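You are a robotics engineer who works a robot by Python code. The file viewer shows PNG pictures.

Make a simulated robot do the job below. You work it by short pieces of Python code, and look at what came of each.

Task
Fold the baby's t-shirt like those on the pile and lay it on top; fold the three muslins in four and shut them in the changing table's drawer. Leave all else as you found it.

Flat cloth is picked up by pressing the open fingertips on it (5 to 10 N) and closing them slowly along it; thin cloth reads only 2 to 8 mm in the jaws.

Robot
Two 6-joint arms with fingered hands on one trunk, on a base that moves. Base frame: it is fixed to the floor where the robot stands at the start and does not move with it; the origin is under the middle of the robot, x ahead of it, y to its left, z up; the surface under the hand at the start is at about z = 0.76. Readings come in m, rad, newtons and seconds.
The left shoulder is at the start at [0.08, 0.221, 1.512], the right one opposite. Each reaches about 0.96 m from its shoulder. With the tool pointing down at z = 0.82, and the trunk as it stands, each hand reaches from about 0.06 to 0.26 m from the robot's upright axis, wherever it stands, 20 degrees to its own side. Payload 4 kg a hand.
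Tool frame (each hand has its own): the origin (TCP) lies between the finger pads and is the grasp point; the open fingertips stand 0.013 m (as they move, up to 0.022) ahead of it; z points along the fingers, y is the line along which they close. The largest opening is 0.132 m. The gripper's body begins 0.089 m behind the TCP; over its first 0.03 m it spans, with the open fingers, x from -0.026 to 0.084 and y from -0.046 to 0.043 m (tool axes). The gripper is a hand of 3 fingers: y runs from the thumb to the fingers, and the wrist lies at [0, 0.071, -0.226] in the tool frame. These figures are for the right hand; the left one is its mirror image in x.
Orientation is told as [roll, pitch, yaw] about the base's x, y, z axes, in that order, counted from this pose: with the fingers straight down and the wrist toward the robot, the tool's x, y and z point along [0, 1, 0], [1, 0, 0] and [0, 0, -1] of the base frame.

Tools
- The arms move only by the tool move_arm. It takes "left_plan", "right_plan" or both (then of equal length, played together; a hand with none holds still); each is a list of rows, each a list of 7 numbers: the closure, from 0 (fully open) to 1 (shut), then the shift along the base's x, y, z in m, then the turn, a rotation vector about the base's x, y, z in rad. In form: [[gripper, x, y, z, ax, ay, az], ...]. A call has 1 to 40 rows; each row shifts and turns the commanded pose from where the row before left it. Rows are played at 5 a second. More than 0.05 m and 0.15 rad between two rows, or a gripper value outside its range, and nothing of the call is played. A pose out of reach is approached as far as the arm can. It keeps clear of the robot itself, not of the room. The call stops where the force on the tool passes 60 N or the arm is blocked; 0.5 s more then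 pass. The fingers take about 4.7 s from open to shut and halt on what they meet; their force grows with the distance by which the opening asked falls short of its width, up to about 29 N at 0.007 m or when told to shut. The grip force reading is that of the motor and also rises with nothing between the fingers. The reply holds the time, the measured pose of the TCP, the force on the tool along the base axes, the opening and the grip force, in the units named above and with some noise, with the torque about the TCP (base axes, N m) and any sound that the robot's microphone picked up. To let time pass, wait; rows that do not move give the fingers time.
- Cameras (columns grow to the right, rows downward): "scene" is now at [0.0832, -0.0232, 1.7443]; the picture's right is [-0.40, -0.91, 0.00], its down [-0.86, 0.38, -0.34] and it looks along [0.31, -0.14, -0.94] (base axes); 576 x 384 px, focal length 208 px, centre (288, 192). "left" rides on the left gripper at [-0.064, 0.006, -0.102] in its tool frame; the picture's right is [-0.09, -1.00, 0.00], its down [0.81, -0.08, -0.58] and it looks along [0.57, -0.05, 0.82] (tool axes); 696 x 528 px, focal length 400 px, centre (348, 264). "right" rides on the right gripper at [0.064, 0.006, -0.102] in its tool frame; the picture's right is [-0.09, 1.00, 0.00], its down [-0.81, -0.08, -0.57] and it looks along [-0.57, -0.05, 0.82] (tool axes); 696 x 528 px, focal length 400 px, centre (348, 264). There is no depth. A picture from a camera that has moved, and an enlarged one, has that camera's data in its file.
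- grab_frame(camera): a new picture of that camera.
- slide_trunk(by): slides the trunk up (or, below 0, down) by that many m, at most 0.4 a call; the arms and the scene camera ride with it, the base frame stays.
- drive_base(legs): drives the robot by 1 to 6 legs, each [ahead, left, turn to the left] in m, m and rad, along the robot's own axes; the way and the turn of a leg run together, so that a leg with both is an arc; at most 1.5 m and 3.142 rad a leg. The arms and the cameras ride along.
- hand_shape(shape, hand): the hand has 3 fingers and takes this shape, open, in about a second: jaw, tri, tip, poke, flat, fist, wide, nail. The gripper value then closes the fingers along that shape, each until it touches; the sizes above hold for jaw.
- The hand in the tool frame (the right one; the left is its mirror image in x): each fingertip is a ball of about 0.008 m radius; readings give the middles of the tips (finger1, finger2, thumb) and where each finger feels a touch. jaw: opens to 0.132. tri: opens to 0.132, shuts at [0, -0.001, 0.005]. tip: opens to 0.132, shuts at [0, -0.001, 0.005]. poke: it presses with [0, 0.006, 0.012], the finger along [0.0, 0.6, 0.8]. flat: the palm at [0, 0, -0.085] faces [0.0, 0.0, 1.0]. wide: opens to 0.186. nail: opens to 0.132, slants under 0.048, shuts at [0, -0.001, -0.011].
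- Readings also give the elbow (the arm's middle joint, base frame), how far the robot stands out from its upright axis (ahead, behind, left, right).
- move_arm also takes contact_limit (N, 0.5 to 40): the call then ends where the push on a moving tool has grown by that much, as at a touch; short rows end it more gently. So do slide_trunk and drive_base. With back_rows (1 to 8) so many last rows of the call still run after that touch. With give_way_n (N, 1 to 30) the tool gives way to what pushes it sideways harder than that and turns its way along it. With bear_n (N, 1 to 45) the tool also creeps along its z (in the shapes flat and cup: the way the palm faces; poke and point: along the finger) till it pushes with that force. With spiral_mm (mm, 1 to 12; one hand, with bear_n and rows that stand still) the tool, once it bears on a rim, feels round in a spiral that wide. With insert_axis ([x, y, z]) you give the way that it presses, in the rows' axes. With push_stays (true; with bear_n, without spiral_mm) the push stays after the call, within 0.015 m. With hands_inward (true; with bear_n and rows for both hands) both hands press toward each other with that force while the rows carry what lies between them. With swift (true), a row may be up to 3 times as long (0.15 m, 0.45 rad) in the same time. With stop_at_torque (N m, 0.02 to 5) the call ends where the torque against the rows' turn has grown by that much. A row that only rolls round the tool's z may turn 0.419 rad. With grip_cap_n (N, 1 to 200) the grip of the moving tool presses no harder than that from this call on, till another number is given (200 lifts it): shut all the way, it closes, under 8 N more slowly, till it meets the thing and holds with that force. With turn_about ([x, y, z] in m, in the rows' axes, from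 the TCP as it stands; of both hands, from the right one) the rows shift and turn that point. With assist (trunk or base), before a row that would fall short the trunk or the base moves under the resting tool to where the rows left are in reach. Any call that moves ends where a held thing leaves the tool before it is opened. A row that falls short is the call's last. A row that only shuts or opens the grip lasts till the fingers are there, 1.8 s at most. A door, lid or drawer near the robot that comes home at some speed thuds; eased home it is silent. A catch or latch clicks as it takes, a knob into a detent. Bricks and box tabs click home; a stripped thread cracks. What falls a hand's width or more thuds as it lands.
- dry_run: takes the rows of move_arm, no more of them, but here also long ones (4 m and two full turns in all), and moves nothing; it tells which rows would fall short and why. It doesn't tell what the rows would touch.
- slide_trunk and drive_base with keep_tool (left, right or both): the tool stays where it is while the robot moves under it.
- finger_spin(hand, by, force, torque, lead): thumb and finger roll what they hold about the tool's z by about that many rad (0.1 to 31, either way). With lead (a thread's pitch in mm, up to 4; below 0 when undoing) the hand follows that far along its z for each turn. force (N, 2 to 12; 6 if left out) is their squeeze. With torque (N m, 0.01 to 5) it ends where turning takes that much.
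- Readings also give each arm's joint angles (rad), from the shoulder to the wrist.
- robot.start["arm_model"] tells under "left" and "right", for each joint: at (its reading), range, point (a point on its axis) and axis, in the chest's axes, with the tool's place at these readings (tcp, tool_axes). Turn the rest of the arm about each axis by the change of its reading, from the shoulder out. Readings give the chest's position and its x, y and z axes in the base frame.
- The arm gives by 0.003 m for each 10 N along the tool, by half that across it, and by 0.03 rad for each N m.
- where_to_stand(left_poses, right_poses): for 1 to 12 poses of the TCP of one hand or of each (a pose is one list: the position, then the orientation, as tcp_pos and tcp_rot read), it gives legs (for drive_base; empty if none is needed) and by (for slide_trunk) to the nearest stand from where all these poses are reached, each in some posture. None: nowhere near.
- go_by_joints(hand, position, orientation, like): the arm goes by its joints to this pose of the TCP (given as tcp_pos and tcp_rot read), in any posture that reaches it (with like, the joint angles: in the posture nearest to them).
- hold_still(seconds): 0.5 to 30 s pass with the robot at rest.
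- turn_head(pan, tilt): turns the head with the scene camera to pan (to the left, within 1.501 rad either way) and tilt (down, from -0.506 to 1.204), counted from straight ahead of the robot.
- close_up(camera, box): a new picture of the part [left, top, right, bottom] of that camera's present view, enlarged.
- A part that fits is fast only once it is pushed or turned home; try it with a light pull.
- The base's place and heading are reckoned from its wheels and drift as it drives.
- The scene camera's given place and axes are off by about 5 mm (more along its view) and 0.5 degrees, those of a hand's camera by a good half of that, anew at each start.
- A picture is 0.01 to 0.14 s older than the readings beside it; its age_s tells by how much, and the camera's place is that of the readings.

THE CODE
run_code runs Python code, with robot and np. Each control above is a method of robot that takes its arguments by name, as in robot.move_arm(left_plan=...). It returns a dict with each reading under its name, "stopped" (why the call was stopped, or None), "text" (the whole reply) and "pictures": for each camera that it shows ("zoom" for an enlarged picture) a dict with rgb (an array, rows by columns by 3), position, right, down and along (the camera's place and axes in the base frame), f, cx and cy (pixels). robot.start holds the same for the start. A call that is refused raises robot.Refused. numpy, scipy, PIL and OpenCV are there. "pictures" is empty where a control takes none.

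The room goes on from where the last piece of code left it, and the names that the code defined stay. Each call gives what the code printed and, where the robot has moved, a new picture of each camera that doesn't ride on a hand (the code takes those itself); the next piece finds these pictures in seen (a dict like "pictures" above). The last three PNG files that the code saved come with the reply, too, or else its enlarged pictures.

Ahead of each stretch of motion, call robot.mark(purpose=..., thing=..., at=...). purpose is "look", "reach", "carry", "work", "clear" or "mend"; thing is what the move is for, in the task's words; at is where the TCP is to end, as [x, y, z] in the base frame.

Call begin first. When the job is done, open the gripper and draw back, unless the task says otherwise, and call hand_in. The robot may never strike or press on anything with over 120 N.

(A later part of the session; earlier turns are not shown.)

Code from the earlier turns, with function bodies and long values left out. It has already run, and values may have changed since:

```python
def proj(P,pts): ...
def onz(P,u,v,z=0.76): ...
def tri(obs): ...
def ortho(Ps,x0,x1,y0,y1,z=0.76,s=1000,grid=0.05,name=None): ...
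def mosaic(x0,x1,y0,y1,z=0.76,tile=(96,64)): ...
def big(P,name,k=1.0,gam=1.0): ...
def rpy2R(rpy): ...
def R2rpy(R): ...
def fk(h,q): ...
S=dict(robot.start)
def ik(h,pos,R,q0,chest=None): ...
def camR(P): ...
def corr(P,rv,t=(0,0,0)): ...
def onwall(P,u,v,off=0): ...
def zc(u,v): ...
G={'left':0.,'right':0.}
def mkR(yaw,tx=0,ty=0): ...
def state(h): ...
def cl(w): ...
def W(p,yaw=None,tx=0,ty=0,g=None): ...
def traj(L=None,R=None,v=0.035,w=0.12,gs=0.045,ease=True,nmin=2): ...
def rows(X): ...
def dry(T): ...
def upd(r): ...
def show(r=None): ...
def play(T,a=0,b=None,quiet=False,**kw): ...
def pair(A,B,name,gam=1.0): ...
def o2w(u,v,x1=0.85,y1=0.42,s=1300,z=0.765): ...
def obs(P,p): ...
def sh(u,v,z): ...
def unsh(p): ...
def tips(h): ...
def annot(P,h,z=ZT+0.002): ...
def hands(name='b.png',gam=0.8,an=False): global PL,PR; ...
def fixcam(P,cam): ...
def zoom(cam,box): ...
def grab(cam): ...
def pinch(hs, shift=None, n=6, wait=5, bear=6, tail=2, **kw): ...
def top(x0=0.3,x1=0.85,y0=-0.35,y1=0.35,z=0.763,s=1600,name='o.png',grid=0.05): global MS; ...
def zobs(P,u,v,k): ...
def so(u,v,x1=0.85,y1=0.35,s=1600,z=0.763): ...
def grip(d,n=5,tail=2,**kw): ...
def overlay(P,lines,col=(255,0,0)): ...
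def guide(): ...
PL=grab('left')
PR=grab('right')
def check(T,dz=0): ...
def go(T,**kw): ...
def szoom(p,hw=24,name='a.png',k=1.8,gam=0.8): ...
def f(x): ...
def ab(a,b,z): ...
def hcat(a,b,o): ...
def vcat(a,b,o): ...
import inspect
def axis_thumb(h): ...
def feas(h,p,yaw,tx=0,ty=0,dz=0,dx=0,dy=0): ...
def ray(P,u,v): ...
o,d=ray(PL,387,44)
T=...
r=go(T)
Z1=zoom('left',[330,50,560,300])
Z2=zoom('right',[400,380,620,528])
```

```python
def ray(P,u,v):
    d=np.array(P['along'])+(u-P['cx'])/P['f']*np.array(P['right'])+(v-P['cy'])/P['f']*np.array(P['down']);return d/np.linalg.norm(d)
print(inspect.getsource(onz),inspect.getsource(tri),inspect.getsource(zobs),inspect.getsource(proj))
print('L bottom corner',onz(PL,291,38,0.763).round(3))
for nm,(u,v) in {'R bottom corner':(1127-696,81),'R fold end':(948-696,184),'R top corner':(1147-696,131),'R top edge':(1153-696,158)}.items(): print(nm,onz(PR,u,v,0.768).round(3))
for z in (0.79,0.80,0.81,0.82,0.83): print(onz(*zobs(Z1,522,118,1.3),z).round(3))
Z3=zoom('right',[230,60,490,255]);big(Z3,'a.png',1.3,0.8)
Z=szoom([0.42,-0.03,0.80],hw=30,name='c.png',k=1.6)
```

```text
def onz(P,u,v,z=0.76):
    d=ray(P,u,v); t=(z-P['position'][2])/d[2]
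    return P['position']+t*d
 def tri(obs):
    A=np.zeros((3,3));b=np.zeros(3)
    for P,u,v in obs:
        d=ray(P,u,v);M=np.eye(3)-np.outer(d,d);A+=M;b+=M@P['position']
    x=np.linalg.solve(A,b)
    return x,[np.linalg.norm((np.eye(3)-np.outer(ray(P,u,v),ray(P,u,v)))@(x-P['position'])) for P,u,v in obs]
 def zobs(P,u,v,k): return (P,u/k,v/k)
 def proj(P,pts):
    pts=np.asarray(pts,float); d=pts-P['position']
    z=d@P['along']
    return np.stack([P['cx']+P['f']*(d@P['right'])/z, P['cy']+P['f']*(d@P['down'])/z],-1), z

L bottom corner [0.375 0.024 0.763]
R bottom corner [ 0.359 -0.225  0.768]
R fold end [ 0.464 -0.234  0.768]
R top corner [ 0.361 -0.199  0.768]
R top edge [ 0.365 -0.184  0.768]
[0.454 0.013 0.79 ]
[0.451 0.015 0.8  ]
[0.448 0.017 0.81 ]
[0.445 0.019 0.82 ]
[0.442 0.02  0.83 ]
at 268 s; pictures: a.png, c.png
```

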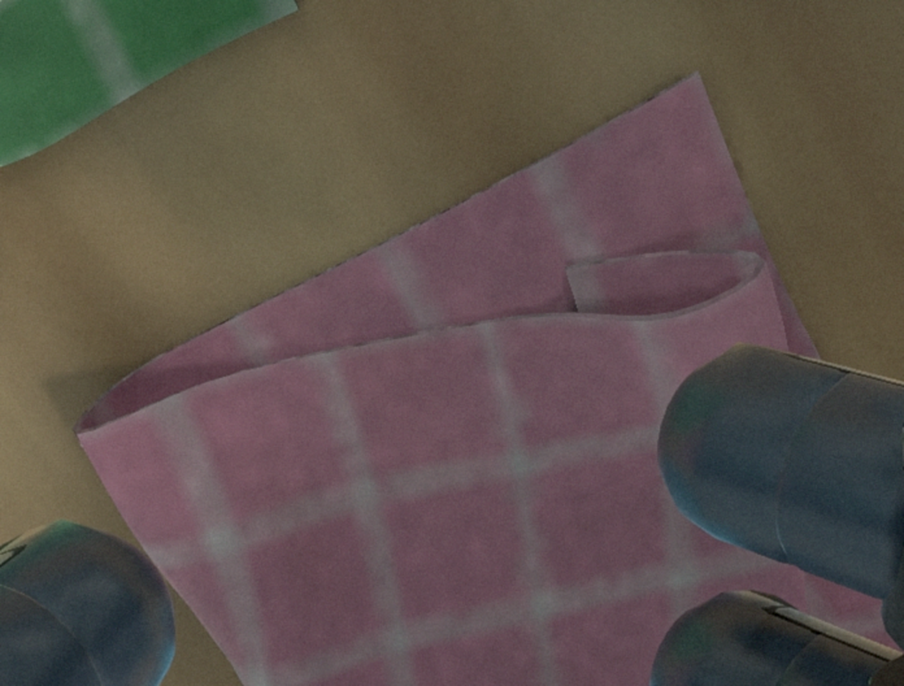

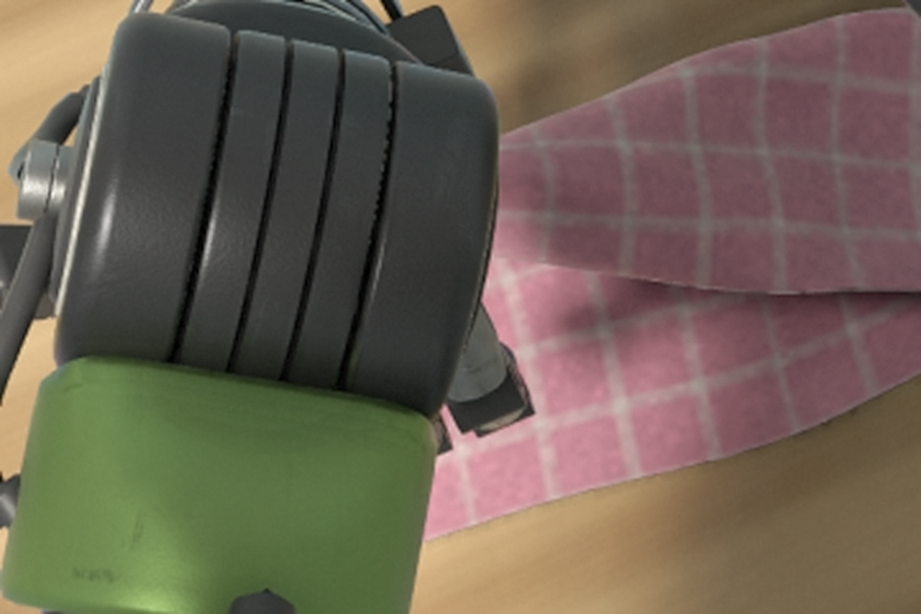

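```python
robot.mark(purpose='mend',thing='pink muslin, free it from the left thumb',at=[0.505,-0.012,0.775])
T=traj(L=[W((0.455,-0.014,0.855),-180,ty=-2),W((0.492,-0.012,0.815),-180,ty=-4),W((0.502,-0.012,0.786),-180,ty=-5)],v=0.022)
r=go(T)
r=robot.move_arm(left_plan=[[G['left'],0,0,0,0,0,0]]*5,bear_n=5,push_stays=True);upd(r);show(r);print(S['left_ft_torque'],tips('left').round(3))
hands('b.png')
```

```text
left rows 9 err 0.000@0 qmin [-0.57 -0.17  1.49 -0.43 -1.18 -2.58] qmax [-0.44  0.01  1.94 -0.37 -0.81 -2.51] dq 0.07 wrist x 0.33..0.41
left [ 0.502 -0.012  0.785] yaw -179.9 tilt -0.1 -4.5 F [0.5, -0.3, 0.5] w 0.0415 gf 0.0 q [-0.44  0.01  1.49 -0.42 -0.82 -2.52]
right [ 0.405 -0.227  0.869] yaw 151.0 tilt 0.1 -0.1 F [-0.2, 0.0, -0.2] w 0.0406 gf 0.0 q [-0.35 -0.24  2.   -0.52 -1.29 -2.27]
left [ 0.502 -0.012  0.781] yaw -179.9 tilt -0.1 -4.5 F [0.6, 0.1, 0.8] w 0.0418 gf 0.0 q [-0.44  0.01  1.47 -0.43 -0.81 -2.51]
right [ 0.405 -0.227  0.869] yaw 151.0 tilt 0.1 -0.1 F [-0.2, 0.0, -0.3] w 0.0406 gf 0.0 q [-0.35 -0.24  2.   -0.52 -1.29 -2.27]
[0.0, 0.12, 0.02] [[ 0.474 -0.001  0.773]
 [ 0.475 -0.024  0.774]
 [ 0.532 -0.013  0.779]]
at 271 s; pictures: scene, b.png
```

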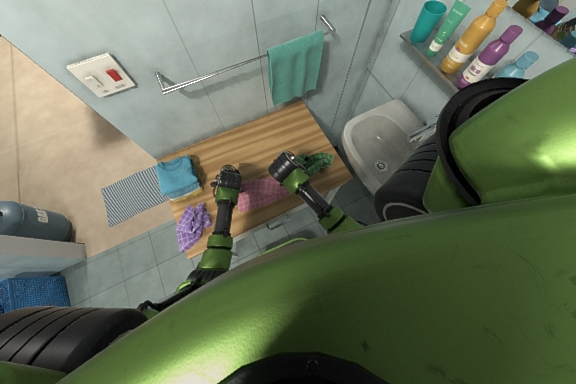

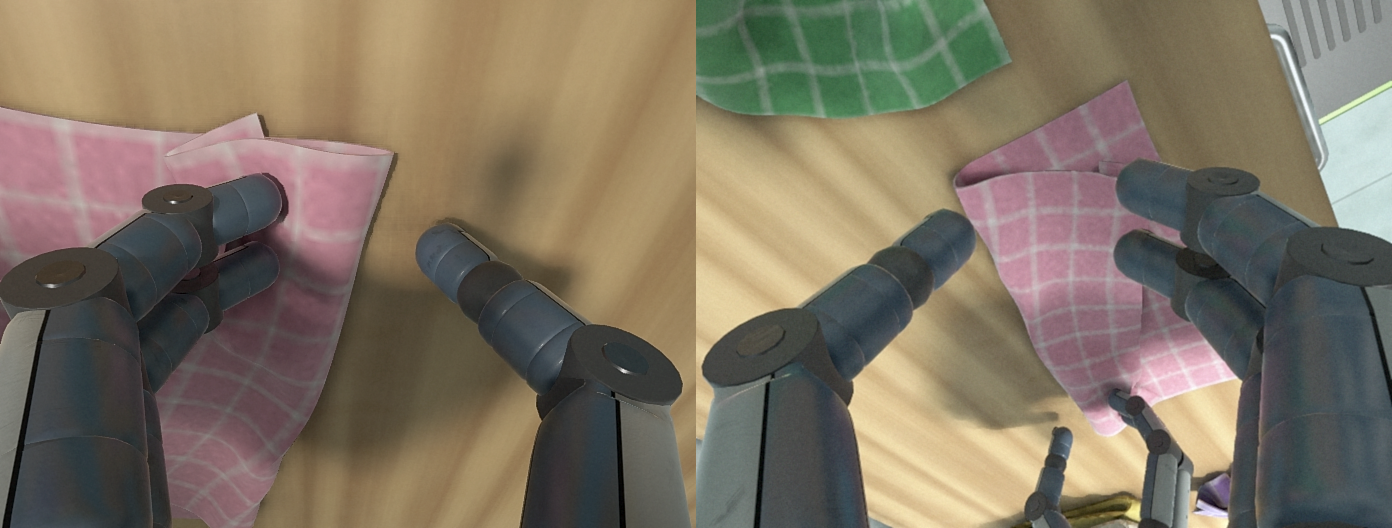

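```python
robot.mark(purpose='mend',thing='pink muslin, free near corners',at=[0.40,0.0,0.80])
g=cl(0.037)
T=traj(L=[W((0.495,-0.011,0.81),-180,ty=-3),W((0.44,-0.002,0.82),-181,ty=0),W((0.402,0.001,0.80),-183,ty=1.8,g=g)],R=[W((0.398,-0.22,0.85),151),W((0.39,-0.213,0.82),151),W((0.386,-0.21,0.80),151,tx=0.9,ty=1.5,g=g)],v=0.028)
r=go(T)
hands('b.png',an=True)
I1=ortho(PL,0.33,0.47,-0.07,0.06,z=0.764,s=4500,grid=0.01);I2=ortho(PR,0.33,0.47,-0.27,-0.14,z=0.764,s=4500,grid=0.01)
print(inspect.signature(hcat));I1.save('i1.png');I2.save('i2.png');hcat('i1.png','i2.png','o.png')
print(tips('left').round(3),tips('right').round(3))
```

```text
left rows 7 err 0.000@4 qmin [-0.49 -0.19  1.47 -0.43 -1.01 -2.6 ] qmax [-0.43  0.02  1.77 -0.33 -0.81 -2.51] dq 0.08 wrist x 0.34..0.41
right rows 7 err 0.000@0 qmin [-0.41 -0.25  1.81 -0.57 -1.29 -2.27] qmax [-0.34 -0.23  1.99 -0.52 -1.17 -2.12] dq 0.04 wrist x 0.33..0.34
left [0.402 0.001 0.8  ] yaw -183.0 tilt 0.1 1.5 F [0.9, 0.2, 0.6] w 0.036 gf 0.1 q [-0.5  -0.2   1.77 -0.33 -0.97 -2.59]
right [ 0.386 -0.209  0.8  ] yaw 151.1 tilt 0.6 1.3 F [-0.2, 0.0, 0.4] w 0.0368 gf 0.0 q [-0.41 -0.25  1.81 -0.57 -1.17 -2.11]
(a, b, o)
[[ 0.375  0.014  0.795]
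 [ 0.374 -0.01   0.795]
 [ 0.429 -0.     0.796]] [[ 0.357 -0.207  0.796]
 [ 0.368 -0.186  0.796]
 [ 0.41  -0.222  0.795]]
at 273 s; pictures: scene, b.png, o.png
```

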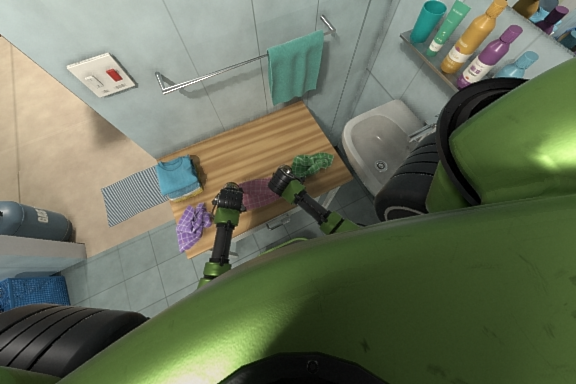

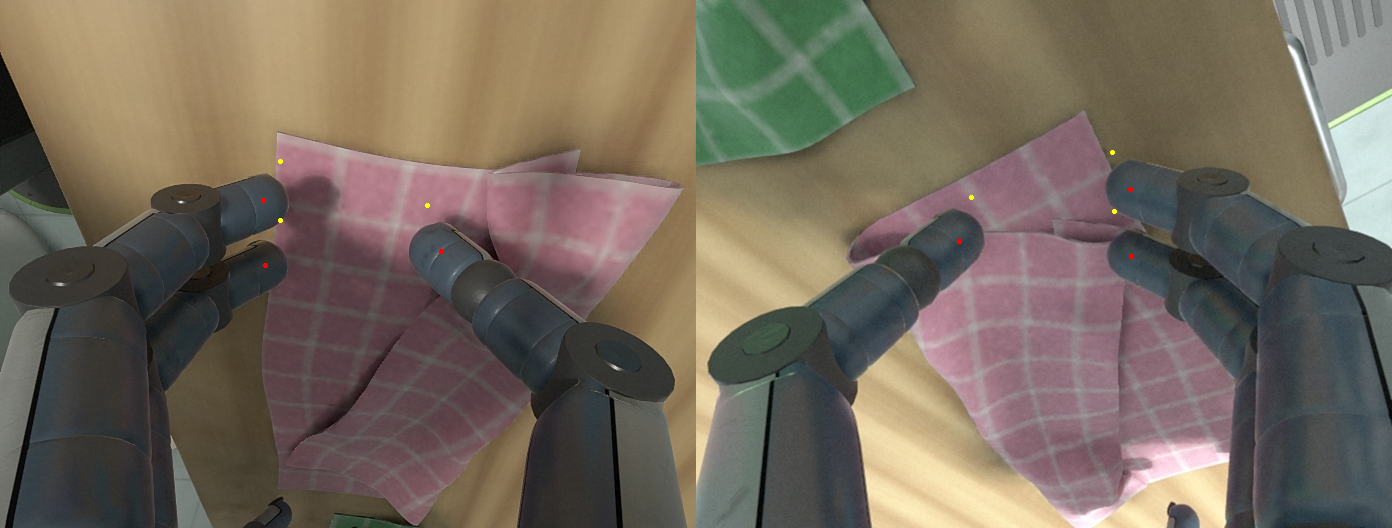

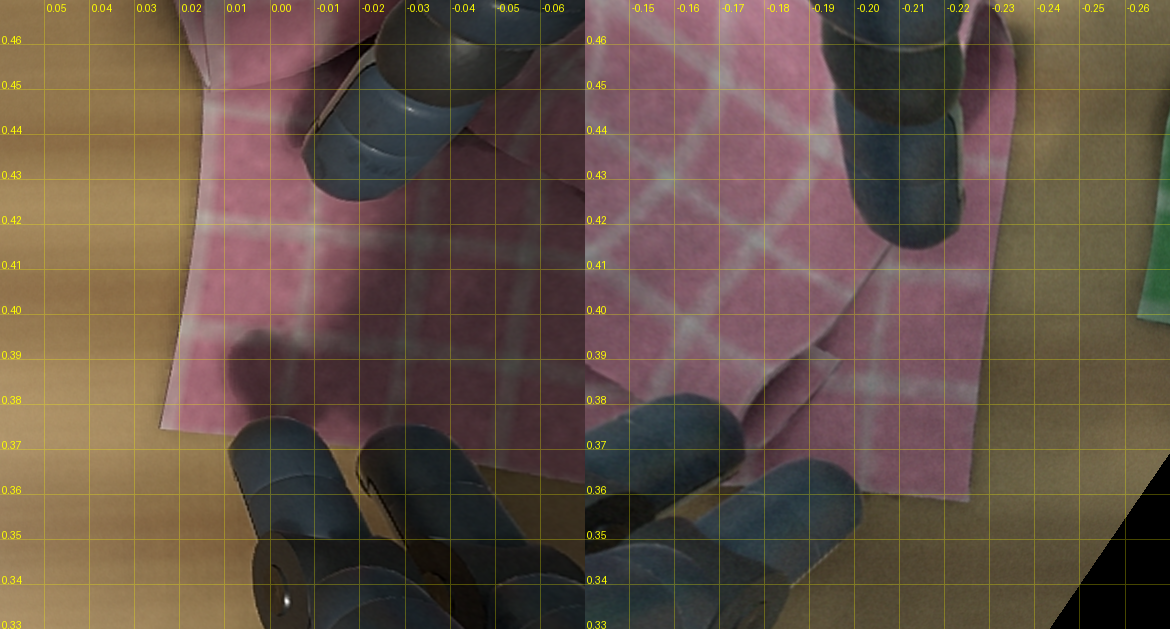

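```python
robot.mark(purpose='mend',thing='pink muslin, pinch the free near corners',at=[0.403,-0.001,0.773])
T=traj(L=[W((0.403,-0.001,0.792),-184,ty=1.9),W((0.403,-0.001,0.780),-184,ty=1.9)],R=[W((0.389,-0.218,0.792),172,tx=0.2,ty=1.9),W((0.3895,-0.2195,0.780),176,tx=0.1,ty=1.9)],v=0.02)
r=go(T)
r=pinch(['left','right'],n=10,wait=4,bear=6,tail=2)
print([l for l in r['text'].split('\n') if 'row' in l or 'touch' in l or 'feel' in l]);print(S['left_ft_torque'],S['right_ft_torque'])
hands('b.png')
```

```text
left rows 6 err 0.000@2 qmin [-0.5  -0.2   1.69 -0.33 -0.97 -2.61] qmax [-0.49 -0.18  1.76 -0.32 -0.92 -2.59] dq 0.02 wrist x 0.34..0.34
right rows 6 err 0.000@4 qmin [-0.41 -0.28  1.77 -0.56 -1.17 -2.68] qmax [-0.29 -0.25  1.82 -0.28 -0.88 -2.11] dq 0.14 wrist x 0.33..0.33
left [ 0.404 -0.002  0.78 ] yaw -183.8 tilt -0.1 2.2 F [0.1, 0.0, 0.9] w 0.0354 gf 0.1 q [-0.49 -0.18  1.69 -0.32 -0.92 -2.59]
right [ 0.389 -0.22   0.78 ] yaw 175.9 tilt 0.3 2.2 F [-0.5, -0.1, 0.7] w 0.0368 gf 0.1 q [-0.29 -0.28  1.78 -0.27 -0.89 -2.68]
STOPPED stopped in row 13 (left hand): the held thing left the tool; the commanded pose is now the measured one
left [ 0.403 -0.002  0.774] yaw -183.8 tilt -0.1 2.1 F [-0.2, 0.0, 5.8] w 0.0035 gf 0.1 q [-0.49 -0.18  1.67 -0.33 -0.9  -2.58]
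right [ 0.39  -0.219  0.773] yaw 175.8 tilt 0.3 2.2 F [-0.4, -0.2, 0.6] w 0.0032 gf 12.2 q [-0.29 -0.28  1.75 -0.28 -0.87 -2.67]
['stopped in row 13 (left hand): the held thing left the tool; the commanded pose is now the measured one']
[0.0, 0.1, 0.0] [0.02, -0.04, 0.01]
at 281 s; pictures: scene, b.png
```

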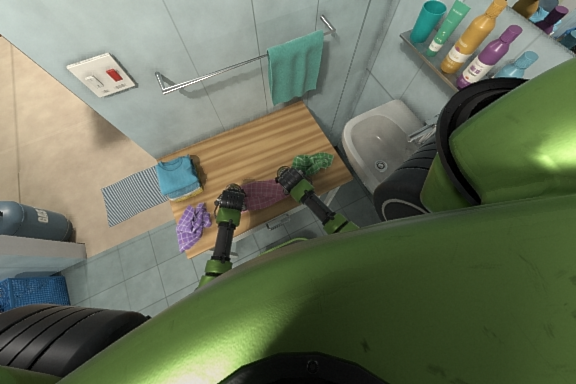

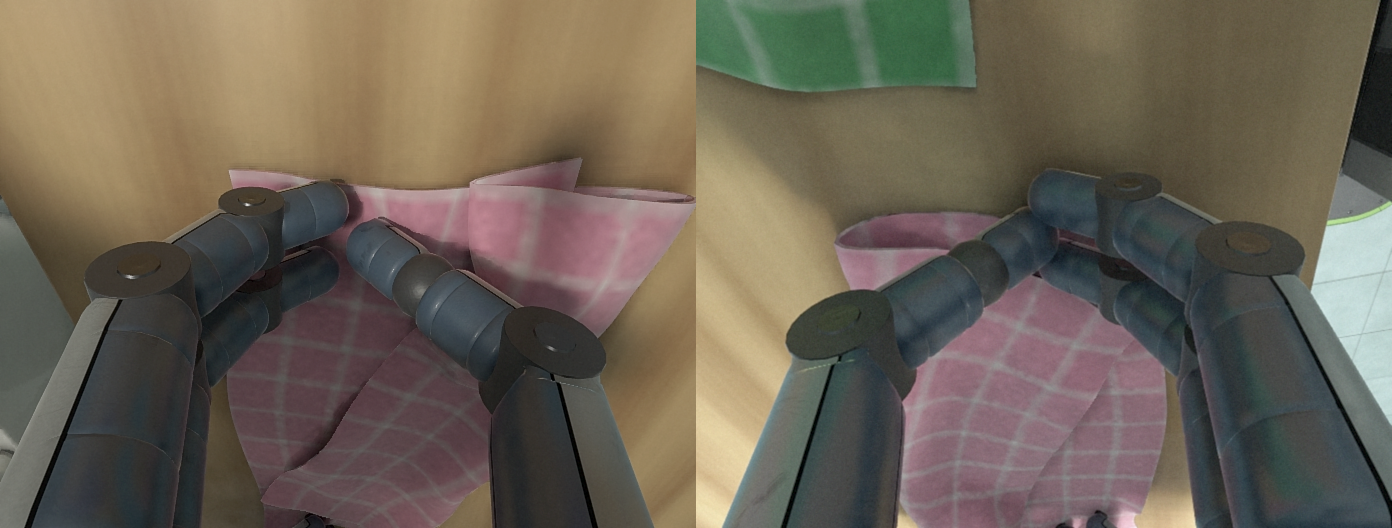

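```python
Z1=zoom('left',[200,130,460,327]);Z2=zoom('right',[220,130,480,327]);pair(Z1,Z2,'a.png',0.7)
print(r['text'])
print(onz(PL,230,170,0.764).round(3))
```

```text
clock: 280.6
left_tcp_pos: [0.4033, -0.002, 0.7744]
left_tcp_rot: [0.005, -0.037, 3.075]
left_force: [-0.2, 0.0, 5.8]
left_mean force: [0.37, 0.39, 4.48]
left_ft_torque: [0.0, 0.1, 0.0]
left_width: 0.0035
left_grip_force: 0.1
left_shape: jaw
left_fingertips: [[-0.0115, 0.0094, 0.0047], [0.0121, 0.0089, 0.0044], [0.0, -0.0082, 0.0029]]
left_joint angles: [-0.49, -0.178, 0.0, 1.674, -0.326, -0.904, -2.585]
left_elbow: [0.044, 0.165, 1.066]
right_tcp_pos: [0.3896, -0.2191, 0.773]
right_tcp_rot: [-0.003, -0.038, 3.068]
right_force: [-0.4, -0.2, 0.6]
right_mean force: [-0.48, -0.01, 4.55]
right_ft_torque: [0.02, -0.04, 0.01]
right_width: 0.0032
right_grip_force: 12.2
right_shape: jaw
right_fingertips: [[0.0119, 0.0044, 0.0036], [-0.0116, 0.0039, 0.0031], [-0.0005, -0.0039, 0.002]]
right_joint angles: [-0.288, -0.276, 0.0, 1.754, -0.279, -0.869, -2.672]
right_elbow: [0.004, -0.309, 1.07]
left joints allow a turn about the tool's z of: [0.175, -1.92]
right joints allow a turn about the tool's z of: [1.92, -0.175]
trunk travel left (down, up): [-0.694, 0.146]
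robot x, y, heading: [-0.0096, -0.0695, -0.005]
stands out: [0.47, 0.29, 0.32, 0.31]
chest position: [-0.0117, -0.0697, 1.4417]
chest axes: [[1.0, -0.006, -0.0002], [0.006, 1.0, 0.0001], [0.0002, -0.0001, 1.0]]
head pan, tilt: [-0.415, 1.223]
stopped in row 13 (left hand): the held thing left the tool; the commanded pose is now the measured one
[0.367 0.018 0.764]
at 281 s; pictures: a.png
```

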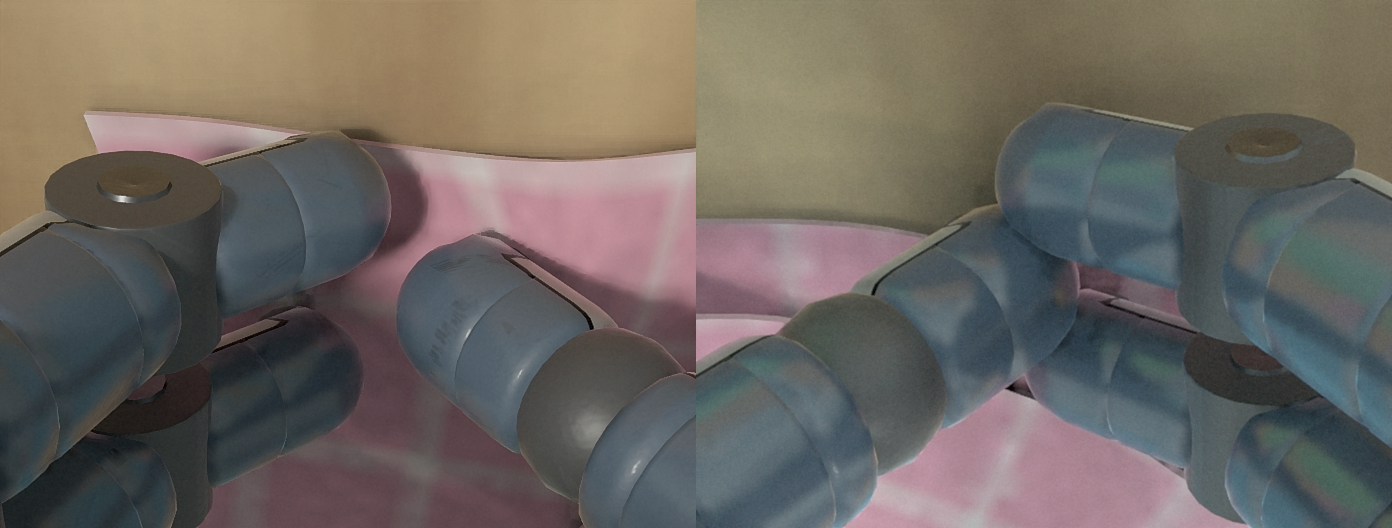

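```python
G['left']=cl(0.004);G['right']=0.98
robot.mark(purpose='mend',thing='pink muslin, check the right grip',at=[0.39,-0.219,0.805])
T=traj(L=[W((0.403,-0.002,0.784),g=cl(0.006)),W((0.404,-0.002,0.795),g=cl(0.025)),W((0.405,-0.002,0.803),g=cl(0.05))],R=[W((0.3896,-0.219,0.774),g=1.0),W((0.3896,-0.219,0.785),g=1.0),W((0.3896,-0.219,0.805),g=1.0)],v=0.02)
r=go(T)
hands('b.png',an=True)
```

```text
left rows 10 err 0.000@3 qmin [-0.51 -0.2   1.67 -0.36 -0.95 -2.59] qmax [-0.49 -0.17  1.77 -0.33 -0.9  -2.56] dq 0.03 wrist x 0.33..0.34
right rows 10 err 0.000@9 qmin [-0.3  -0.3   1.75 -0.32 -0.92 -2.67] qmax [-0.29 -0.27  1.86 -0.28 -0.84 -2.64] dq 0.03 wrist x 0.32..0.33
left [ 0.405 -0.002  0.801] yaw -183.8 tilt 0.0 0.1 F [0.8, 0.4, 0.0] w 0.0476 gf 0.0 q [-0.5  -0.2   1.77 -0.34 -0.95 -2.59]
right [ 0.39  -0.219  0.805] yaw 175.8 tilt 0.0 0.1 F [-0.5, -0.6, 0.0] w 0.0012 gf 28.8 q [-0.3  -0.31  1.87 -0.3  -0.92 -2.67]
at 284 s; pictures: scene, b.png
```

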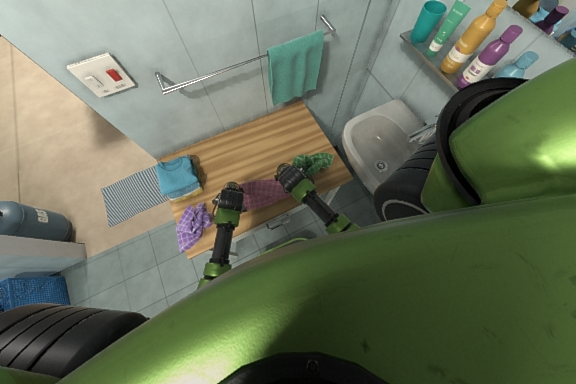

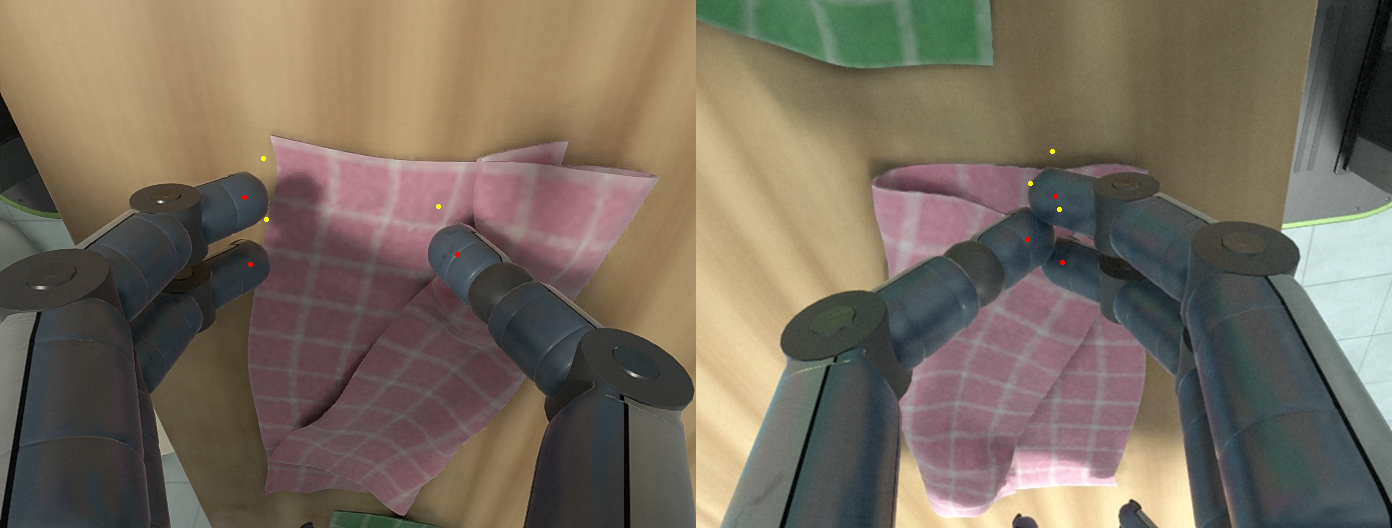

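```python
print(onz(PL,271,136,0.764).round(3),onz(PL,262,270,0.764).round(3),onz(PL,477,160,0.772).round(3),onz(PL,474,225,0.772).round(3))
robot.mark(purpose='mend',thing='pink muslin, pinch the left near corner',at=[0.41,0.0,0.773])
g=cl(0.048)
T=traj(L=[W((0.409,-0.001,0.79),-179,ty=1.2,g=g),W((0.409,-0.001,0.779),-178,ty=1.2,g=g)],R=[W((0.385,-0.21,0.812),170,g=cl(0.02)),W((0.38,-0.20,0.82),165,g=cl(0.035))],v=0.02)
r=go(T)
r=robot.move_arm(left_plan=[[G['left'],0,0,0,0,0,0]]*5,bear_n=9,push_stays=True);upd(r);show(r);print(S['left_ft_torque'],tips('left').round(3))
hands('b.png')
```

```text
[0.377 0.021 0.764] [ 0.368 -0.036  0.764] [0.446 0.017 0.772] [ 0.45  -0.007  0.772]
left rows 8 err 0.000@7 qmin [-0.51 -0.2   1.67 -0.41 -0.97 -2.59] qmax [-0.5  -0.16  1.76 -0.34 -0.95 -2.45] dq 0.03 wrist x 0.33..0.34
right rows 8 err 0.000@8 qmin [-0.42 -0.3   1.86 -0.47 -1.08 -2.68] qmax [-0.3  -0.3   1.9  -0.29 -0.92 -2.35] dq 0.05 wrist x 0.31..0.32
left [ 0.409 -0.001  0.779] yaw -178.1 tilt -0.2 1.2 F [0.8, 0.4, 0.8] w 0.0476 gf 0.0 q [-0.51 -0.17  1.68 -0.41 -0.95 -2.45]
right [ 0.38  -0.2    0.819] yaw 165.2 tilt -0.1 -0.3 F [-0.3, -0.4, -0.1] w 0.0357 gf 0.0 q [-0.43 -0.3   1.91 -0.48 -1.07 -2.34]
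left [ 0.41  -0.002  0.775] yaw -178.1 tilt -0.3 0.7 F [-0.3, 1.6, 8.9] w 0.0487 gf 0.2 q [-0.51 -0.17  1.66 -0.42 -0.92 -2.44]
right [ 0.379 -0.2    0.82 ] yaw 165.3 tilt -0.1 -0.3 F [-0.3, -0.5, -0.2] w 0.0357 gf 0.0 q [-0.43 -0.3   1.9  -0.48 -1.07 -2.34]
[0.03, -0.14, 0.08] [[ 0.378  0.009  0.77 ]
 [ 0.379 -0.015  0.771]
 [ 0.443 -0.     0.771]]
at 287 s; pictures: scene, b.png
```

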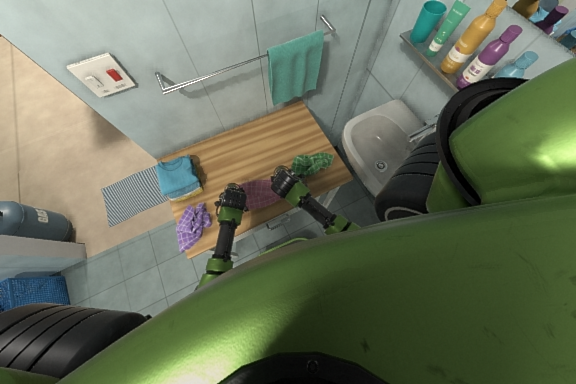

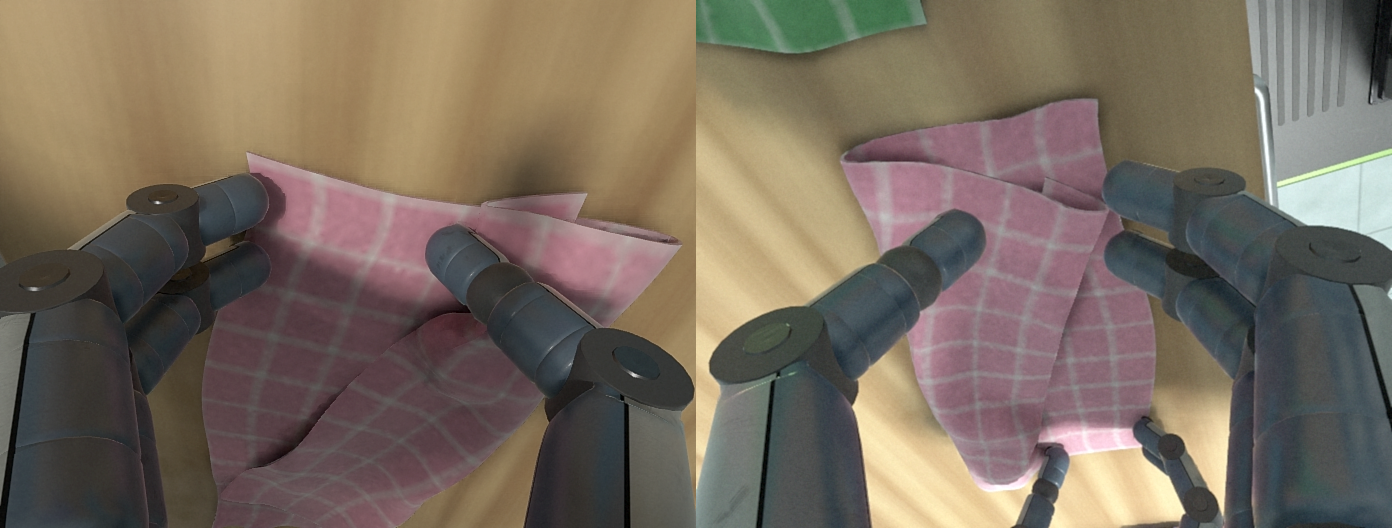

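```python
Z1=zoom('left',[380,170,600,337]);Z2=zoom('right',[320,400,490,528]);pair(Z1,Z2,'a.png',0.7)
```

```text
at 287 s; pictures: a.png
```

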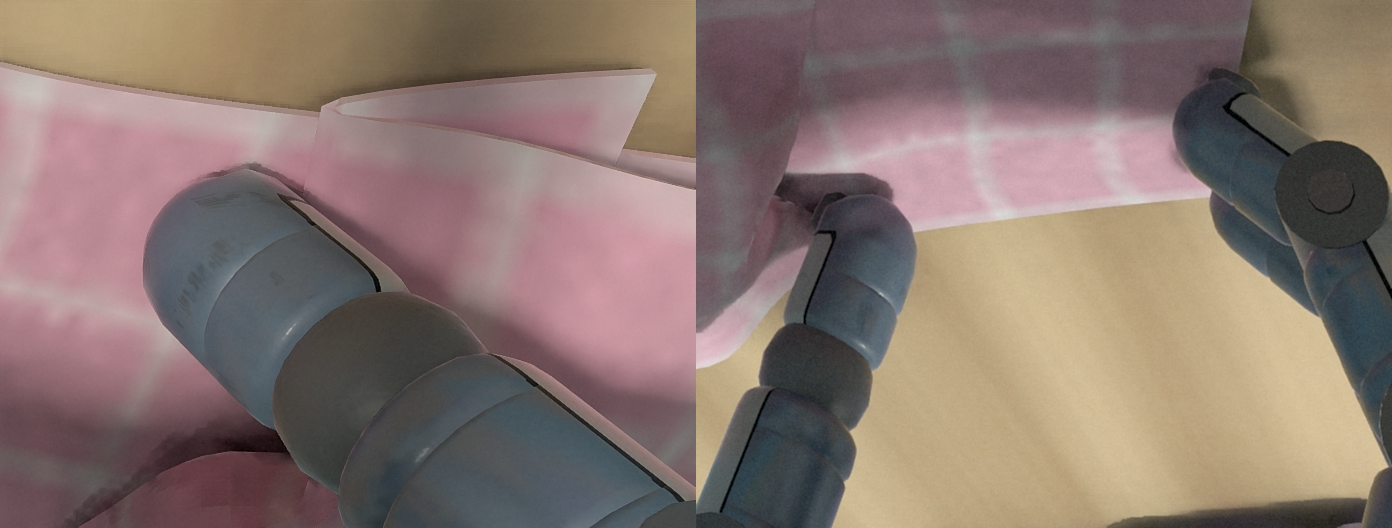

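```python
g0=G['left']
r=robot.move_arm(left_plan=[[g0+0.06,0,0,0,0,-0.006,0],[g0+0.2,0,0,0,0,0,0],[1,0,0,0,0,0,0],[1,0,0,0,0,0,0],[1,0,0,0,0,0,0]],bear_n=9);G['left']=1.0;upd(r);show(r);print(S['left_ft_torque'],tips('left').round(3))
hands('b.png')
```

```text
left [ 0.409 -0.002  0.772] yaw -178.0 tilt -0.0 1.0 F [-1.3, 0.7, 10.0] w 0.0128 gf 29.1 q [-0.51 -0.16  1.65 -0.42 -0.93 -2.43]
right [ 0.38 -0.2   0.82] yaw 165.3 tilt -0.1 -0.3 F [-0.4, -0.6, -0.2] w 0.0357 gf 0.1 q [-0.43 -0.3   1.91 -0.48 -1.07 -2.34]
[0.04, 0.11, 0.03] [[ 0.4    0.01   0.77 ]
 [ 0.401 -0.014  0.77 ]
 [ 0.412 -0.002  0.774]]
at 289 s; pictures: scene, b.png
```

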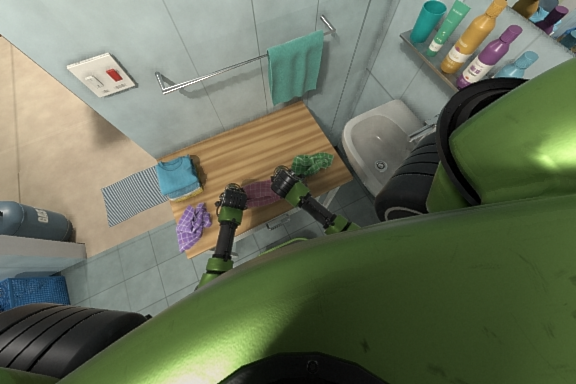

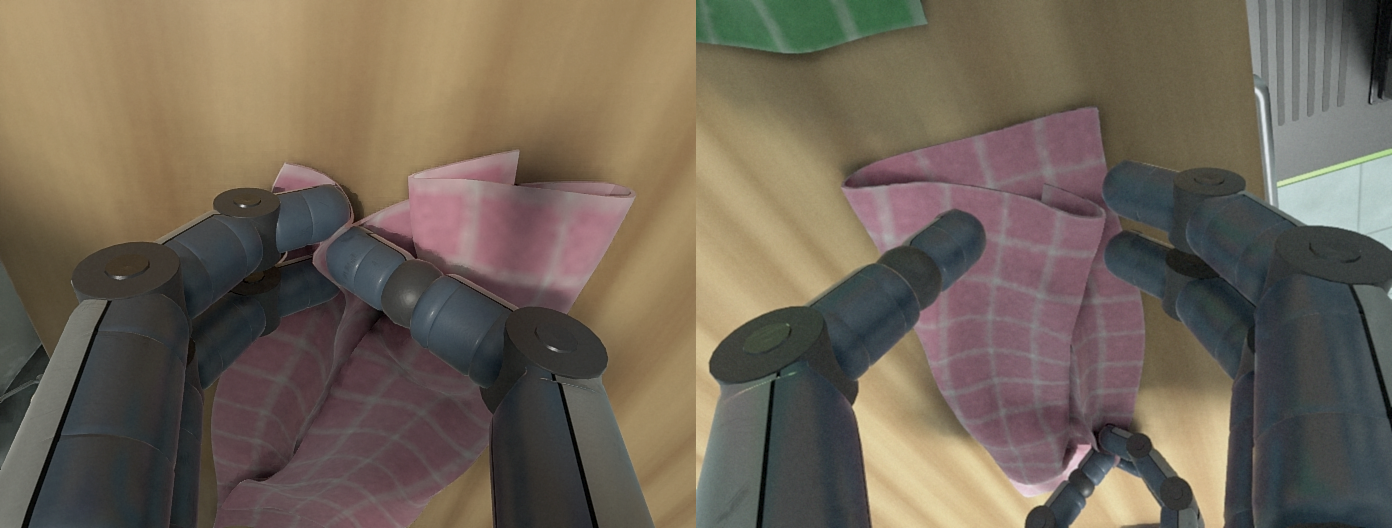

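```python
robot.mark(purpose='mend',thing='pink muslin, raise the near edge',at=[0.40,-0.02,0.90])
T=traj(L=[W((0.407,-0.004,0.82),-179),W((0.40,-0.02,0.90),-180)],v=0.025)
r=go(T)
hands('b.png',an=True)
```

```text
left rows 8 err 0.000@6 qmin [-0.57 -0.19  1.64 -0.42 -1.27 -2.56] qmax [-0.51 -0.16  2.03 -0.38 -0.93 -2.43] dq 0.07 wrist x 0.33..0.34
left [ 0.399 -0.02   0.896] yaw -180.0 tilt -0.1 -0.2 F [0.1, -0.2, 0.0] w 0.0087 gf 29.4 q [-0.58 -0.18  2.03 -0.38 -1.25 -2.55]
right [ 0.38 -0.2   0.82] yaw 165.3 tilt -0.1 -0.3 F [-0.4, -0.4, 0.0] w 0.0357 gf 0.1 q [-0.43 -0.3   1.91 -0.48 -1.07 -2.34]
at 292 s; pictures: scene, b.png
```

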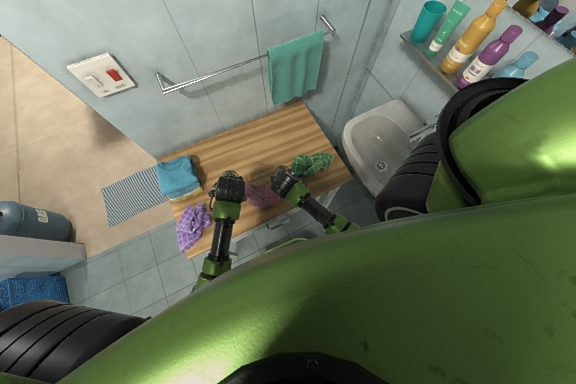

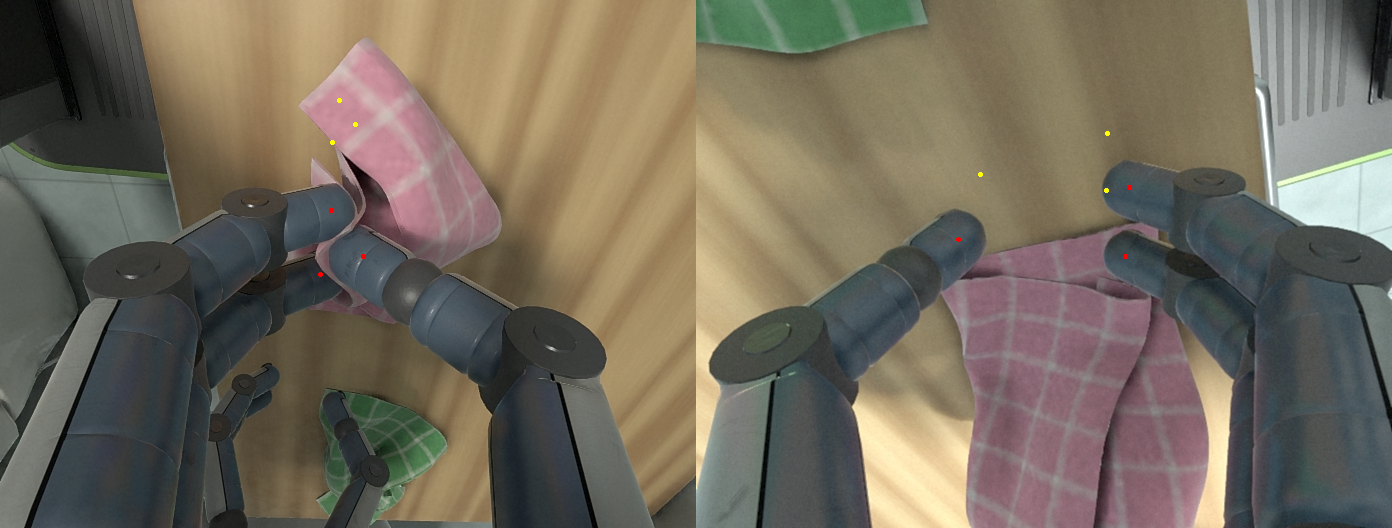

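```python
Z=szoom([0.40,-0.10,0.80],hw=27,name='c.png',k=1.6)
Z2=zoom('right',[230,200,560,450]);big(Z2,'a.png',1.4,0.7)
print(onz(PR,1159-696,223,0.764).round(3),onz(PR,1148-696,300,0.775).round(3),onz(PR,943-696,281,0.768).round(3))
```

```text
[ 0.34  -0.158  0.764] [ 0.355 -0.125  0.775] [ 0.446 -0.165  0.768]
at 292 s; pictures: c.png, a.png
```

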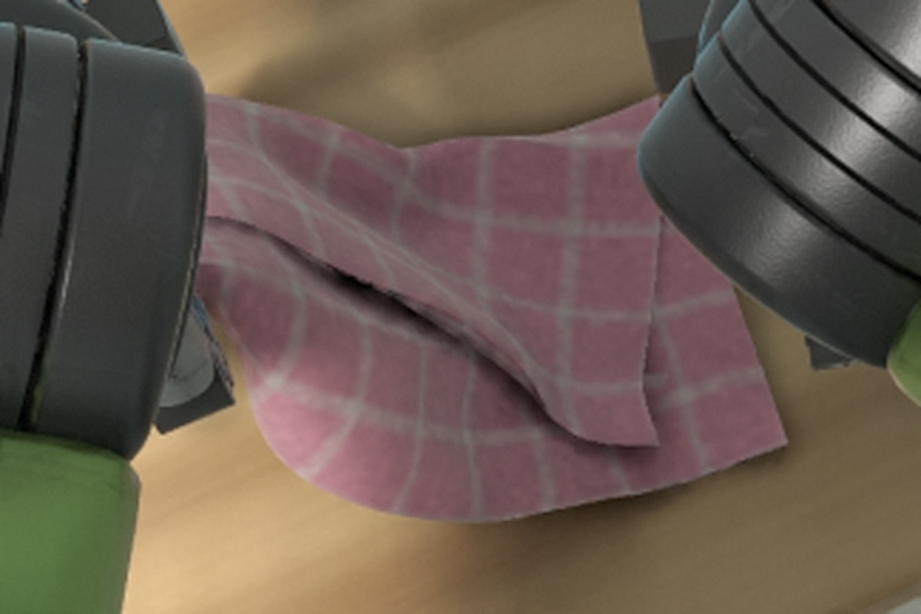

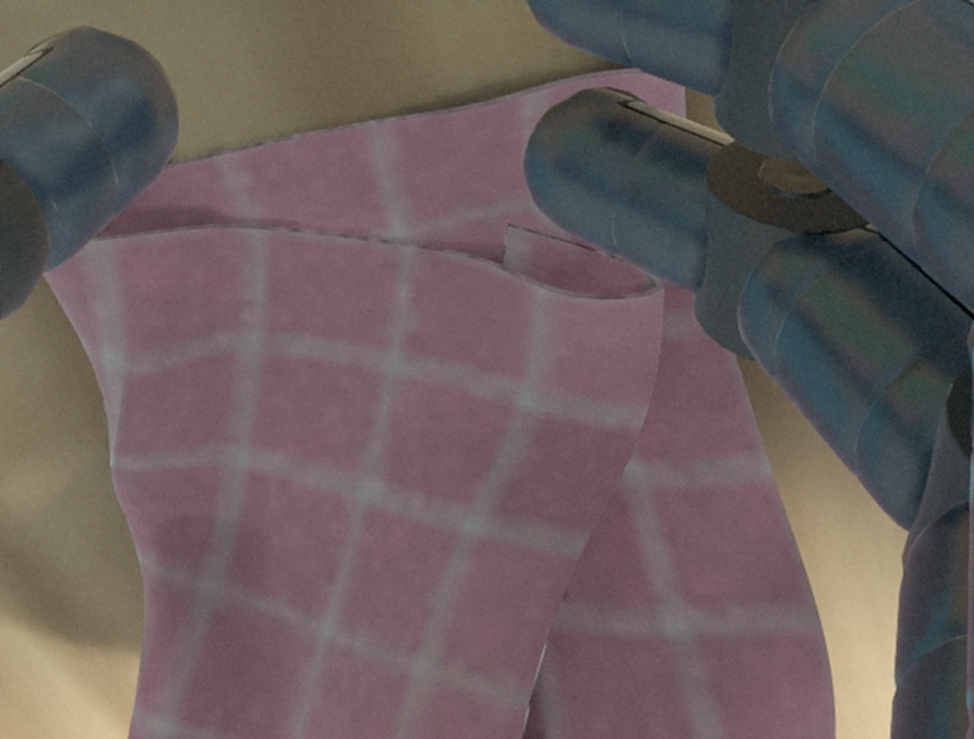

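```python
print(tri([zobs(Z,786,442,1.6),(PR,1159-696,223)]))
for yaw in (180,165,150):
  for tx in (40,55,70):
    print(yaw,tx,'%.3f %s'%feas('right',(0.45,-0.16,0.90),yaw,tx=tx),'%.3f %s'%feas('right',(0.45,-0.04,0.88),yaw,tx=tx))
print('%.3f %s'%feas('left',(0.45,0.0,1.09),-180))
```

```text
(array([ 0.342, -0.164,  0.773]), [np.float64(0.00068271437876508), np.float64(0.0006827143787649842)])
180 40 0.013 [ 0.01 -0.18  1.9   0.6  -1.   -3.  ] 0.000 [-0.33 -0.14  1.78  0.39 -0.77 -2.71]
180 55 0.000 [ 0.17 -0.16  1.74 -2.12  1.02 -0.11] 0.002 [-0.22 -0.15  1.67  0.86 -0.68 -3.  ]
180 70 0.000 [ 0.25 -0.12  1.55 -1.79  1.08 -0.26] 0.000 [-0.13 -0.13  1.49 -1.74  0.7  -0.24]
165 40 0.000 [-0.   -0.17  1.91  0.44 -1.05 -2.72] 0.000 [-0.37 -0.12  1.8   0.16 -0.89 -2.32]
165 55 0.000 [ 0.13 -0.17  1.78  0.79 -1.03 -2.88] 0.000 [-0.24 -0.14  1.71  0.58 -0.75 -2.56]
165 70 0.000 [ 0.23 -0.13  1.61 -2.01  1.06  0.1 ] 0.000 [-0.15 -0.13  1.55  1.08 -0.7  -2.89]
150 40 0.000 [-0.04 -0.15  1.92  0.25 -1.16 -2.39] 0.000 [-0.39 -0.09  1.8   0.02 -1.06 -2.02]
150 55 0.000 [ 0.1  -0.15  1.81  0.59 -1.11 -2.54] 0.000 [-0.27 -0.12  1.73  0.38 -0.89 -2.19]
150 70 0.000 [ 0.21 -0.13  1.65  0.92 -1.11 -2.7 ] 0.000 [-0.16 -0.12  1.59  0.81 -0.79 -2.46]
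0.000 [-0.45  0.16  2.28 -0.29 -1.79 -2.85]
at 292 s; pictures: none, as the robot has not moved
```

```python
robot.mark(purpose='mend',thing='pink muslin, hang it by one corner',at=[0.45,0.0,1.09])
T=traj(L=[W((0.42,-0.015,0.98),-180),W((0.45,0.0,1.09),-180)],R=[W((0.41,-0.195,0.86),162,tx=22),W((0.45,-0.16,0.895),160,tx=52,g=cl(0.045))],v=0.025,w=0.09)
dry(T);r=go(T)
r=robot.hold_still(seconds=1.0);upd(r)
hands('b.png',an=False)
Z=szoom([0.45,-0.03,0.92],hw=36,name='c.png',k=1.6)
```

```text
every row is in reach
left fingertips at the last pose, as now bent (base frame): [[0.443, 0.012, 1.087], [0.442, -0.012, 1.087], [0.453, 0.0, 1.092]]
right fingertips at the last pose, as now bent (base frame): [[0.422, -0.157, 0.89], [0.43, -0.143, 0.907], [0.475, -0.162, 0.885]]
left rows 13 err 0.000@3 qmin [-0.58 -0.18  2.02 -0.38 -1.79 -2.85] qmax [-0.45  0.16  2.28 -0.29 -1.25 -2.55] dq 0.05 wrist x 0.33..0.38
right rows 13 err 0.000@11 qmin [-0.42 -0.3   1.81 -0.48 -1.07 -2.74] qmax [ 0.1  -0.17  1.98  0.66 -1.03 -2.35] dq 0.11 wrist x 0.31..0.39
left [ 0.45 -0.    1.09] yaw -180.0 tilt -0.1 -0.1 F [0.8, -0.2, 0.1] w 0.0087 gf 28.8 q [-0.45  0.16  2.29 -0.29 -1.79 -2.85]
right [ 0.45  -0.16   0.895] yaw 160.0 tilt 52.1 0.1 F [-5.6, 0.4, -0.8] w 0.0444 gf 0.0 q [ 0.1  -0.17  1.81  0.66 -1.04 -2.74]
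at 297 s; pictures: scene, b.png, c.png
```

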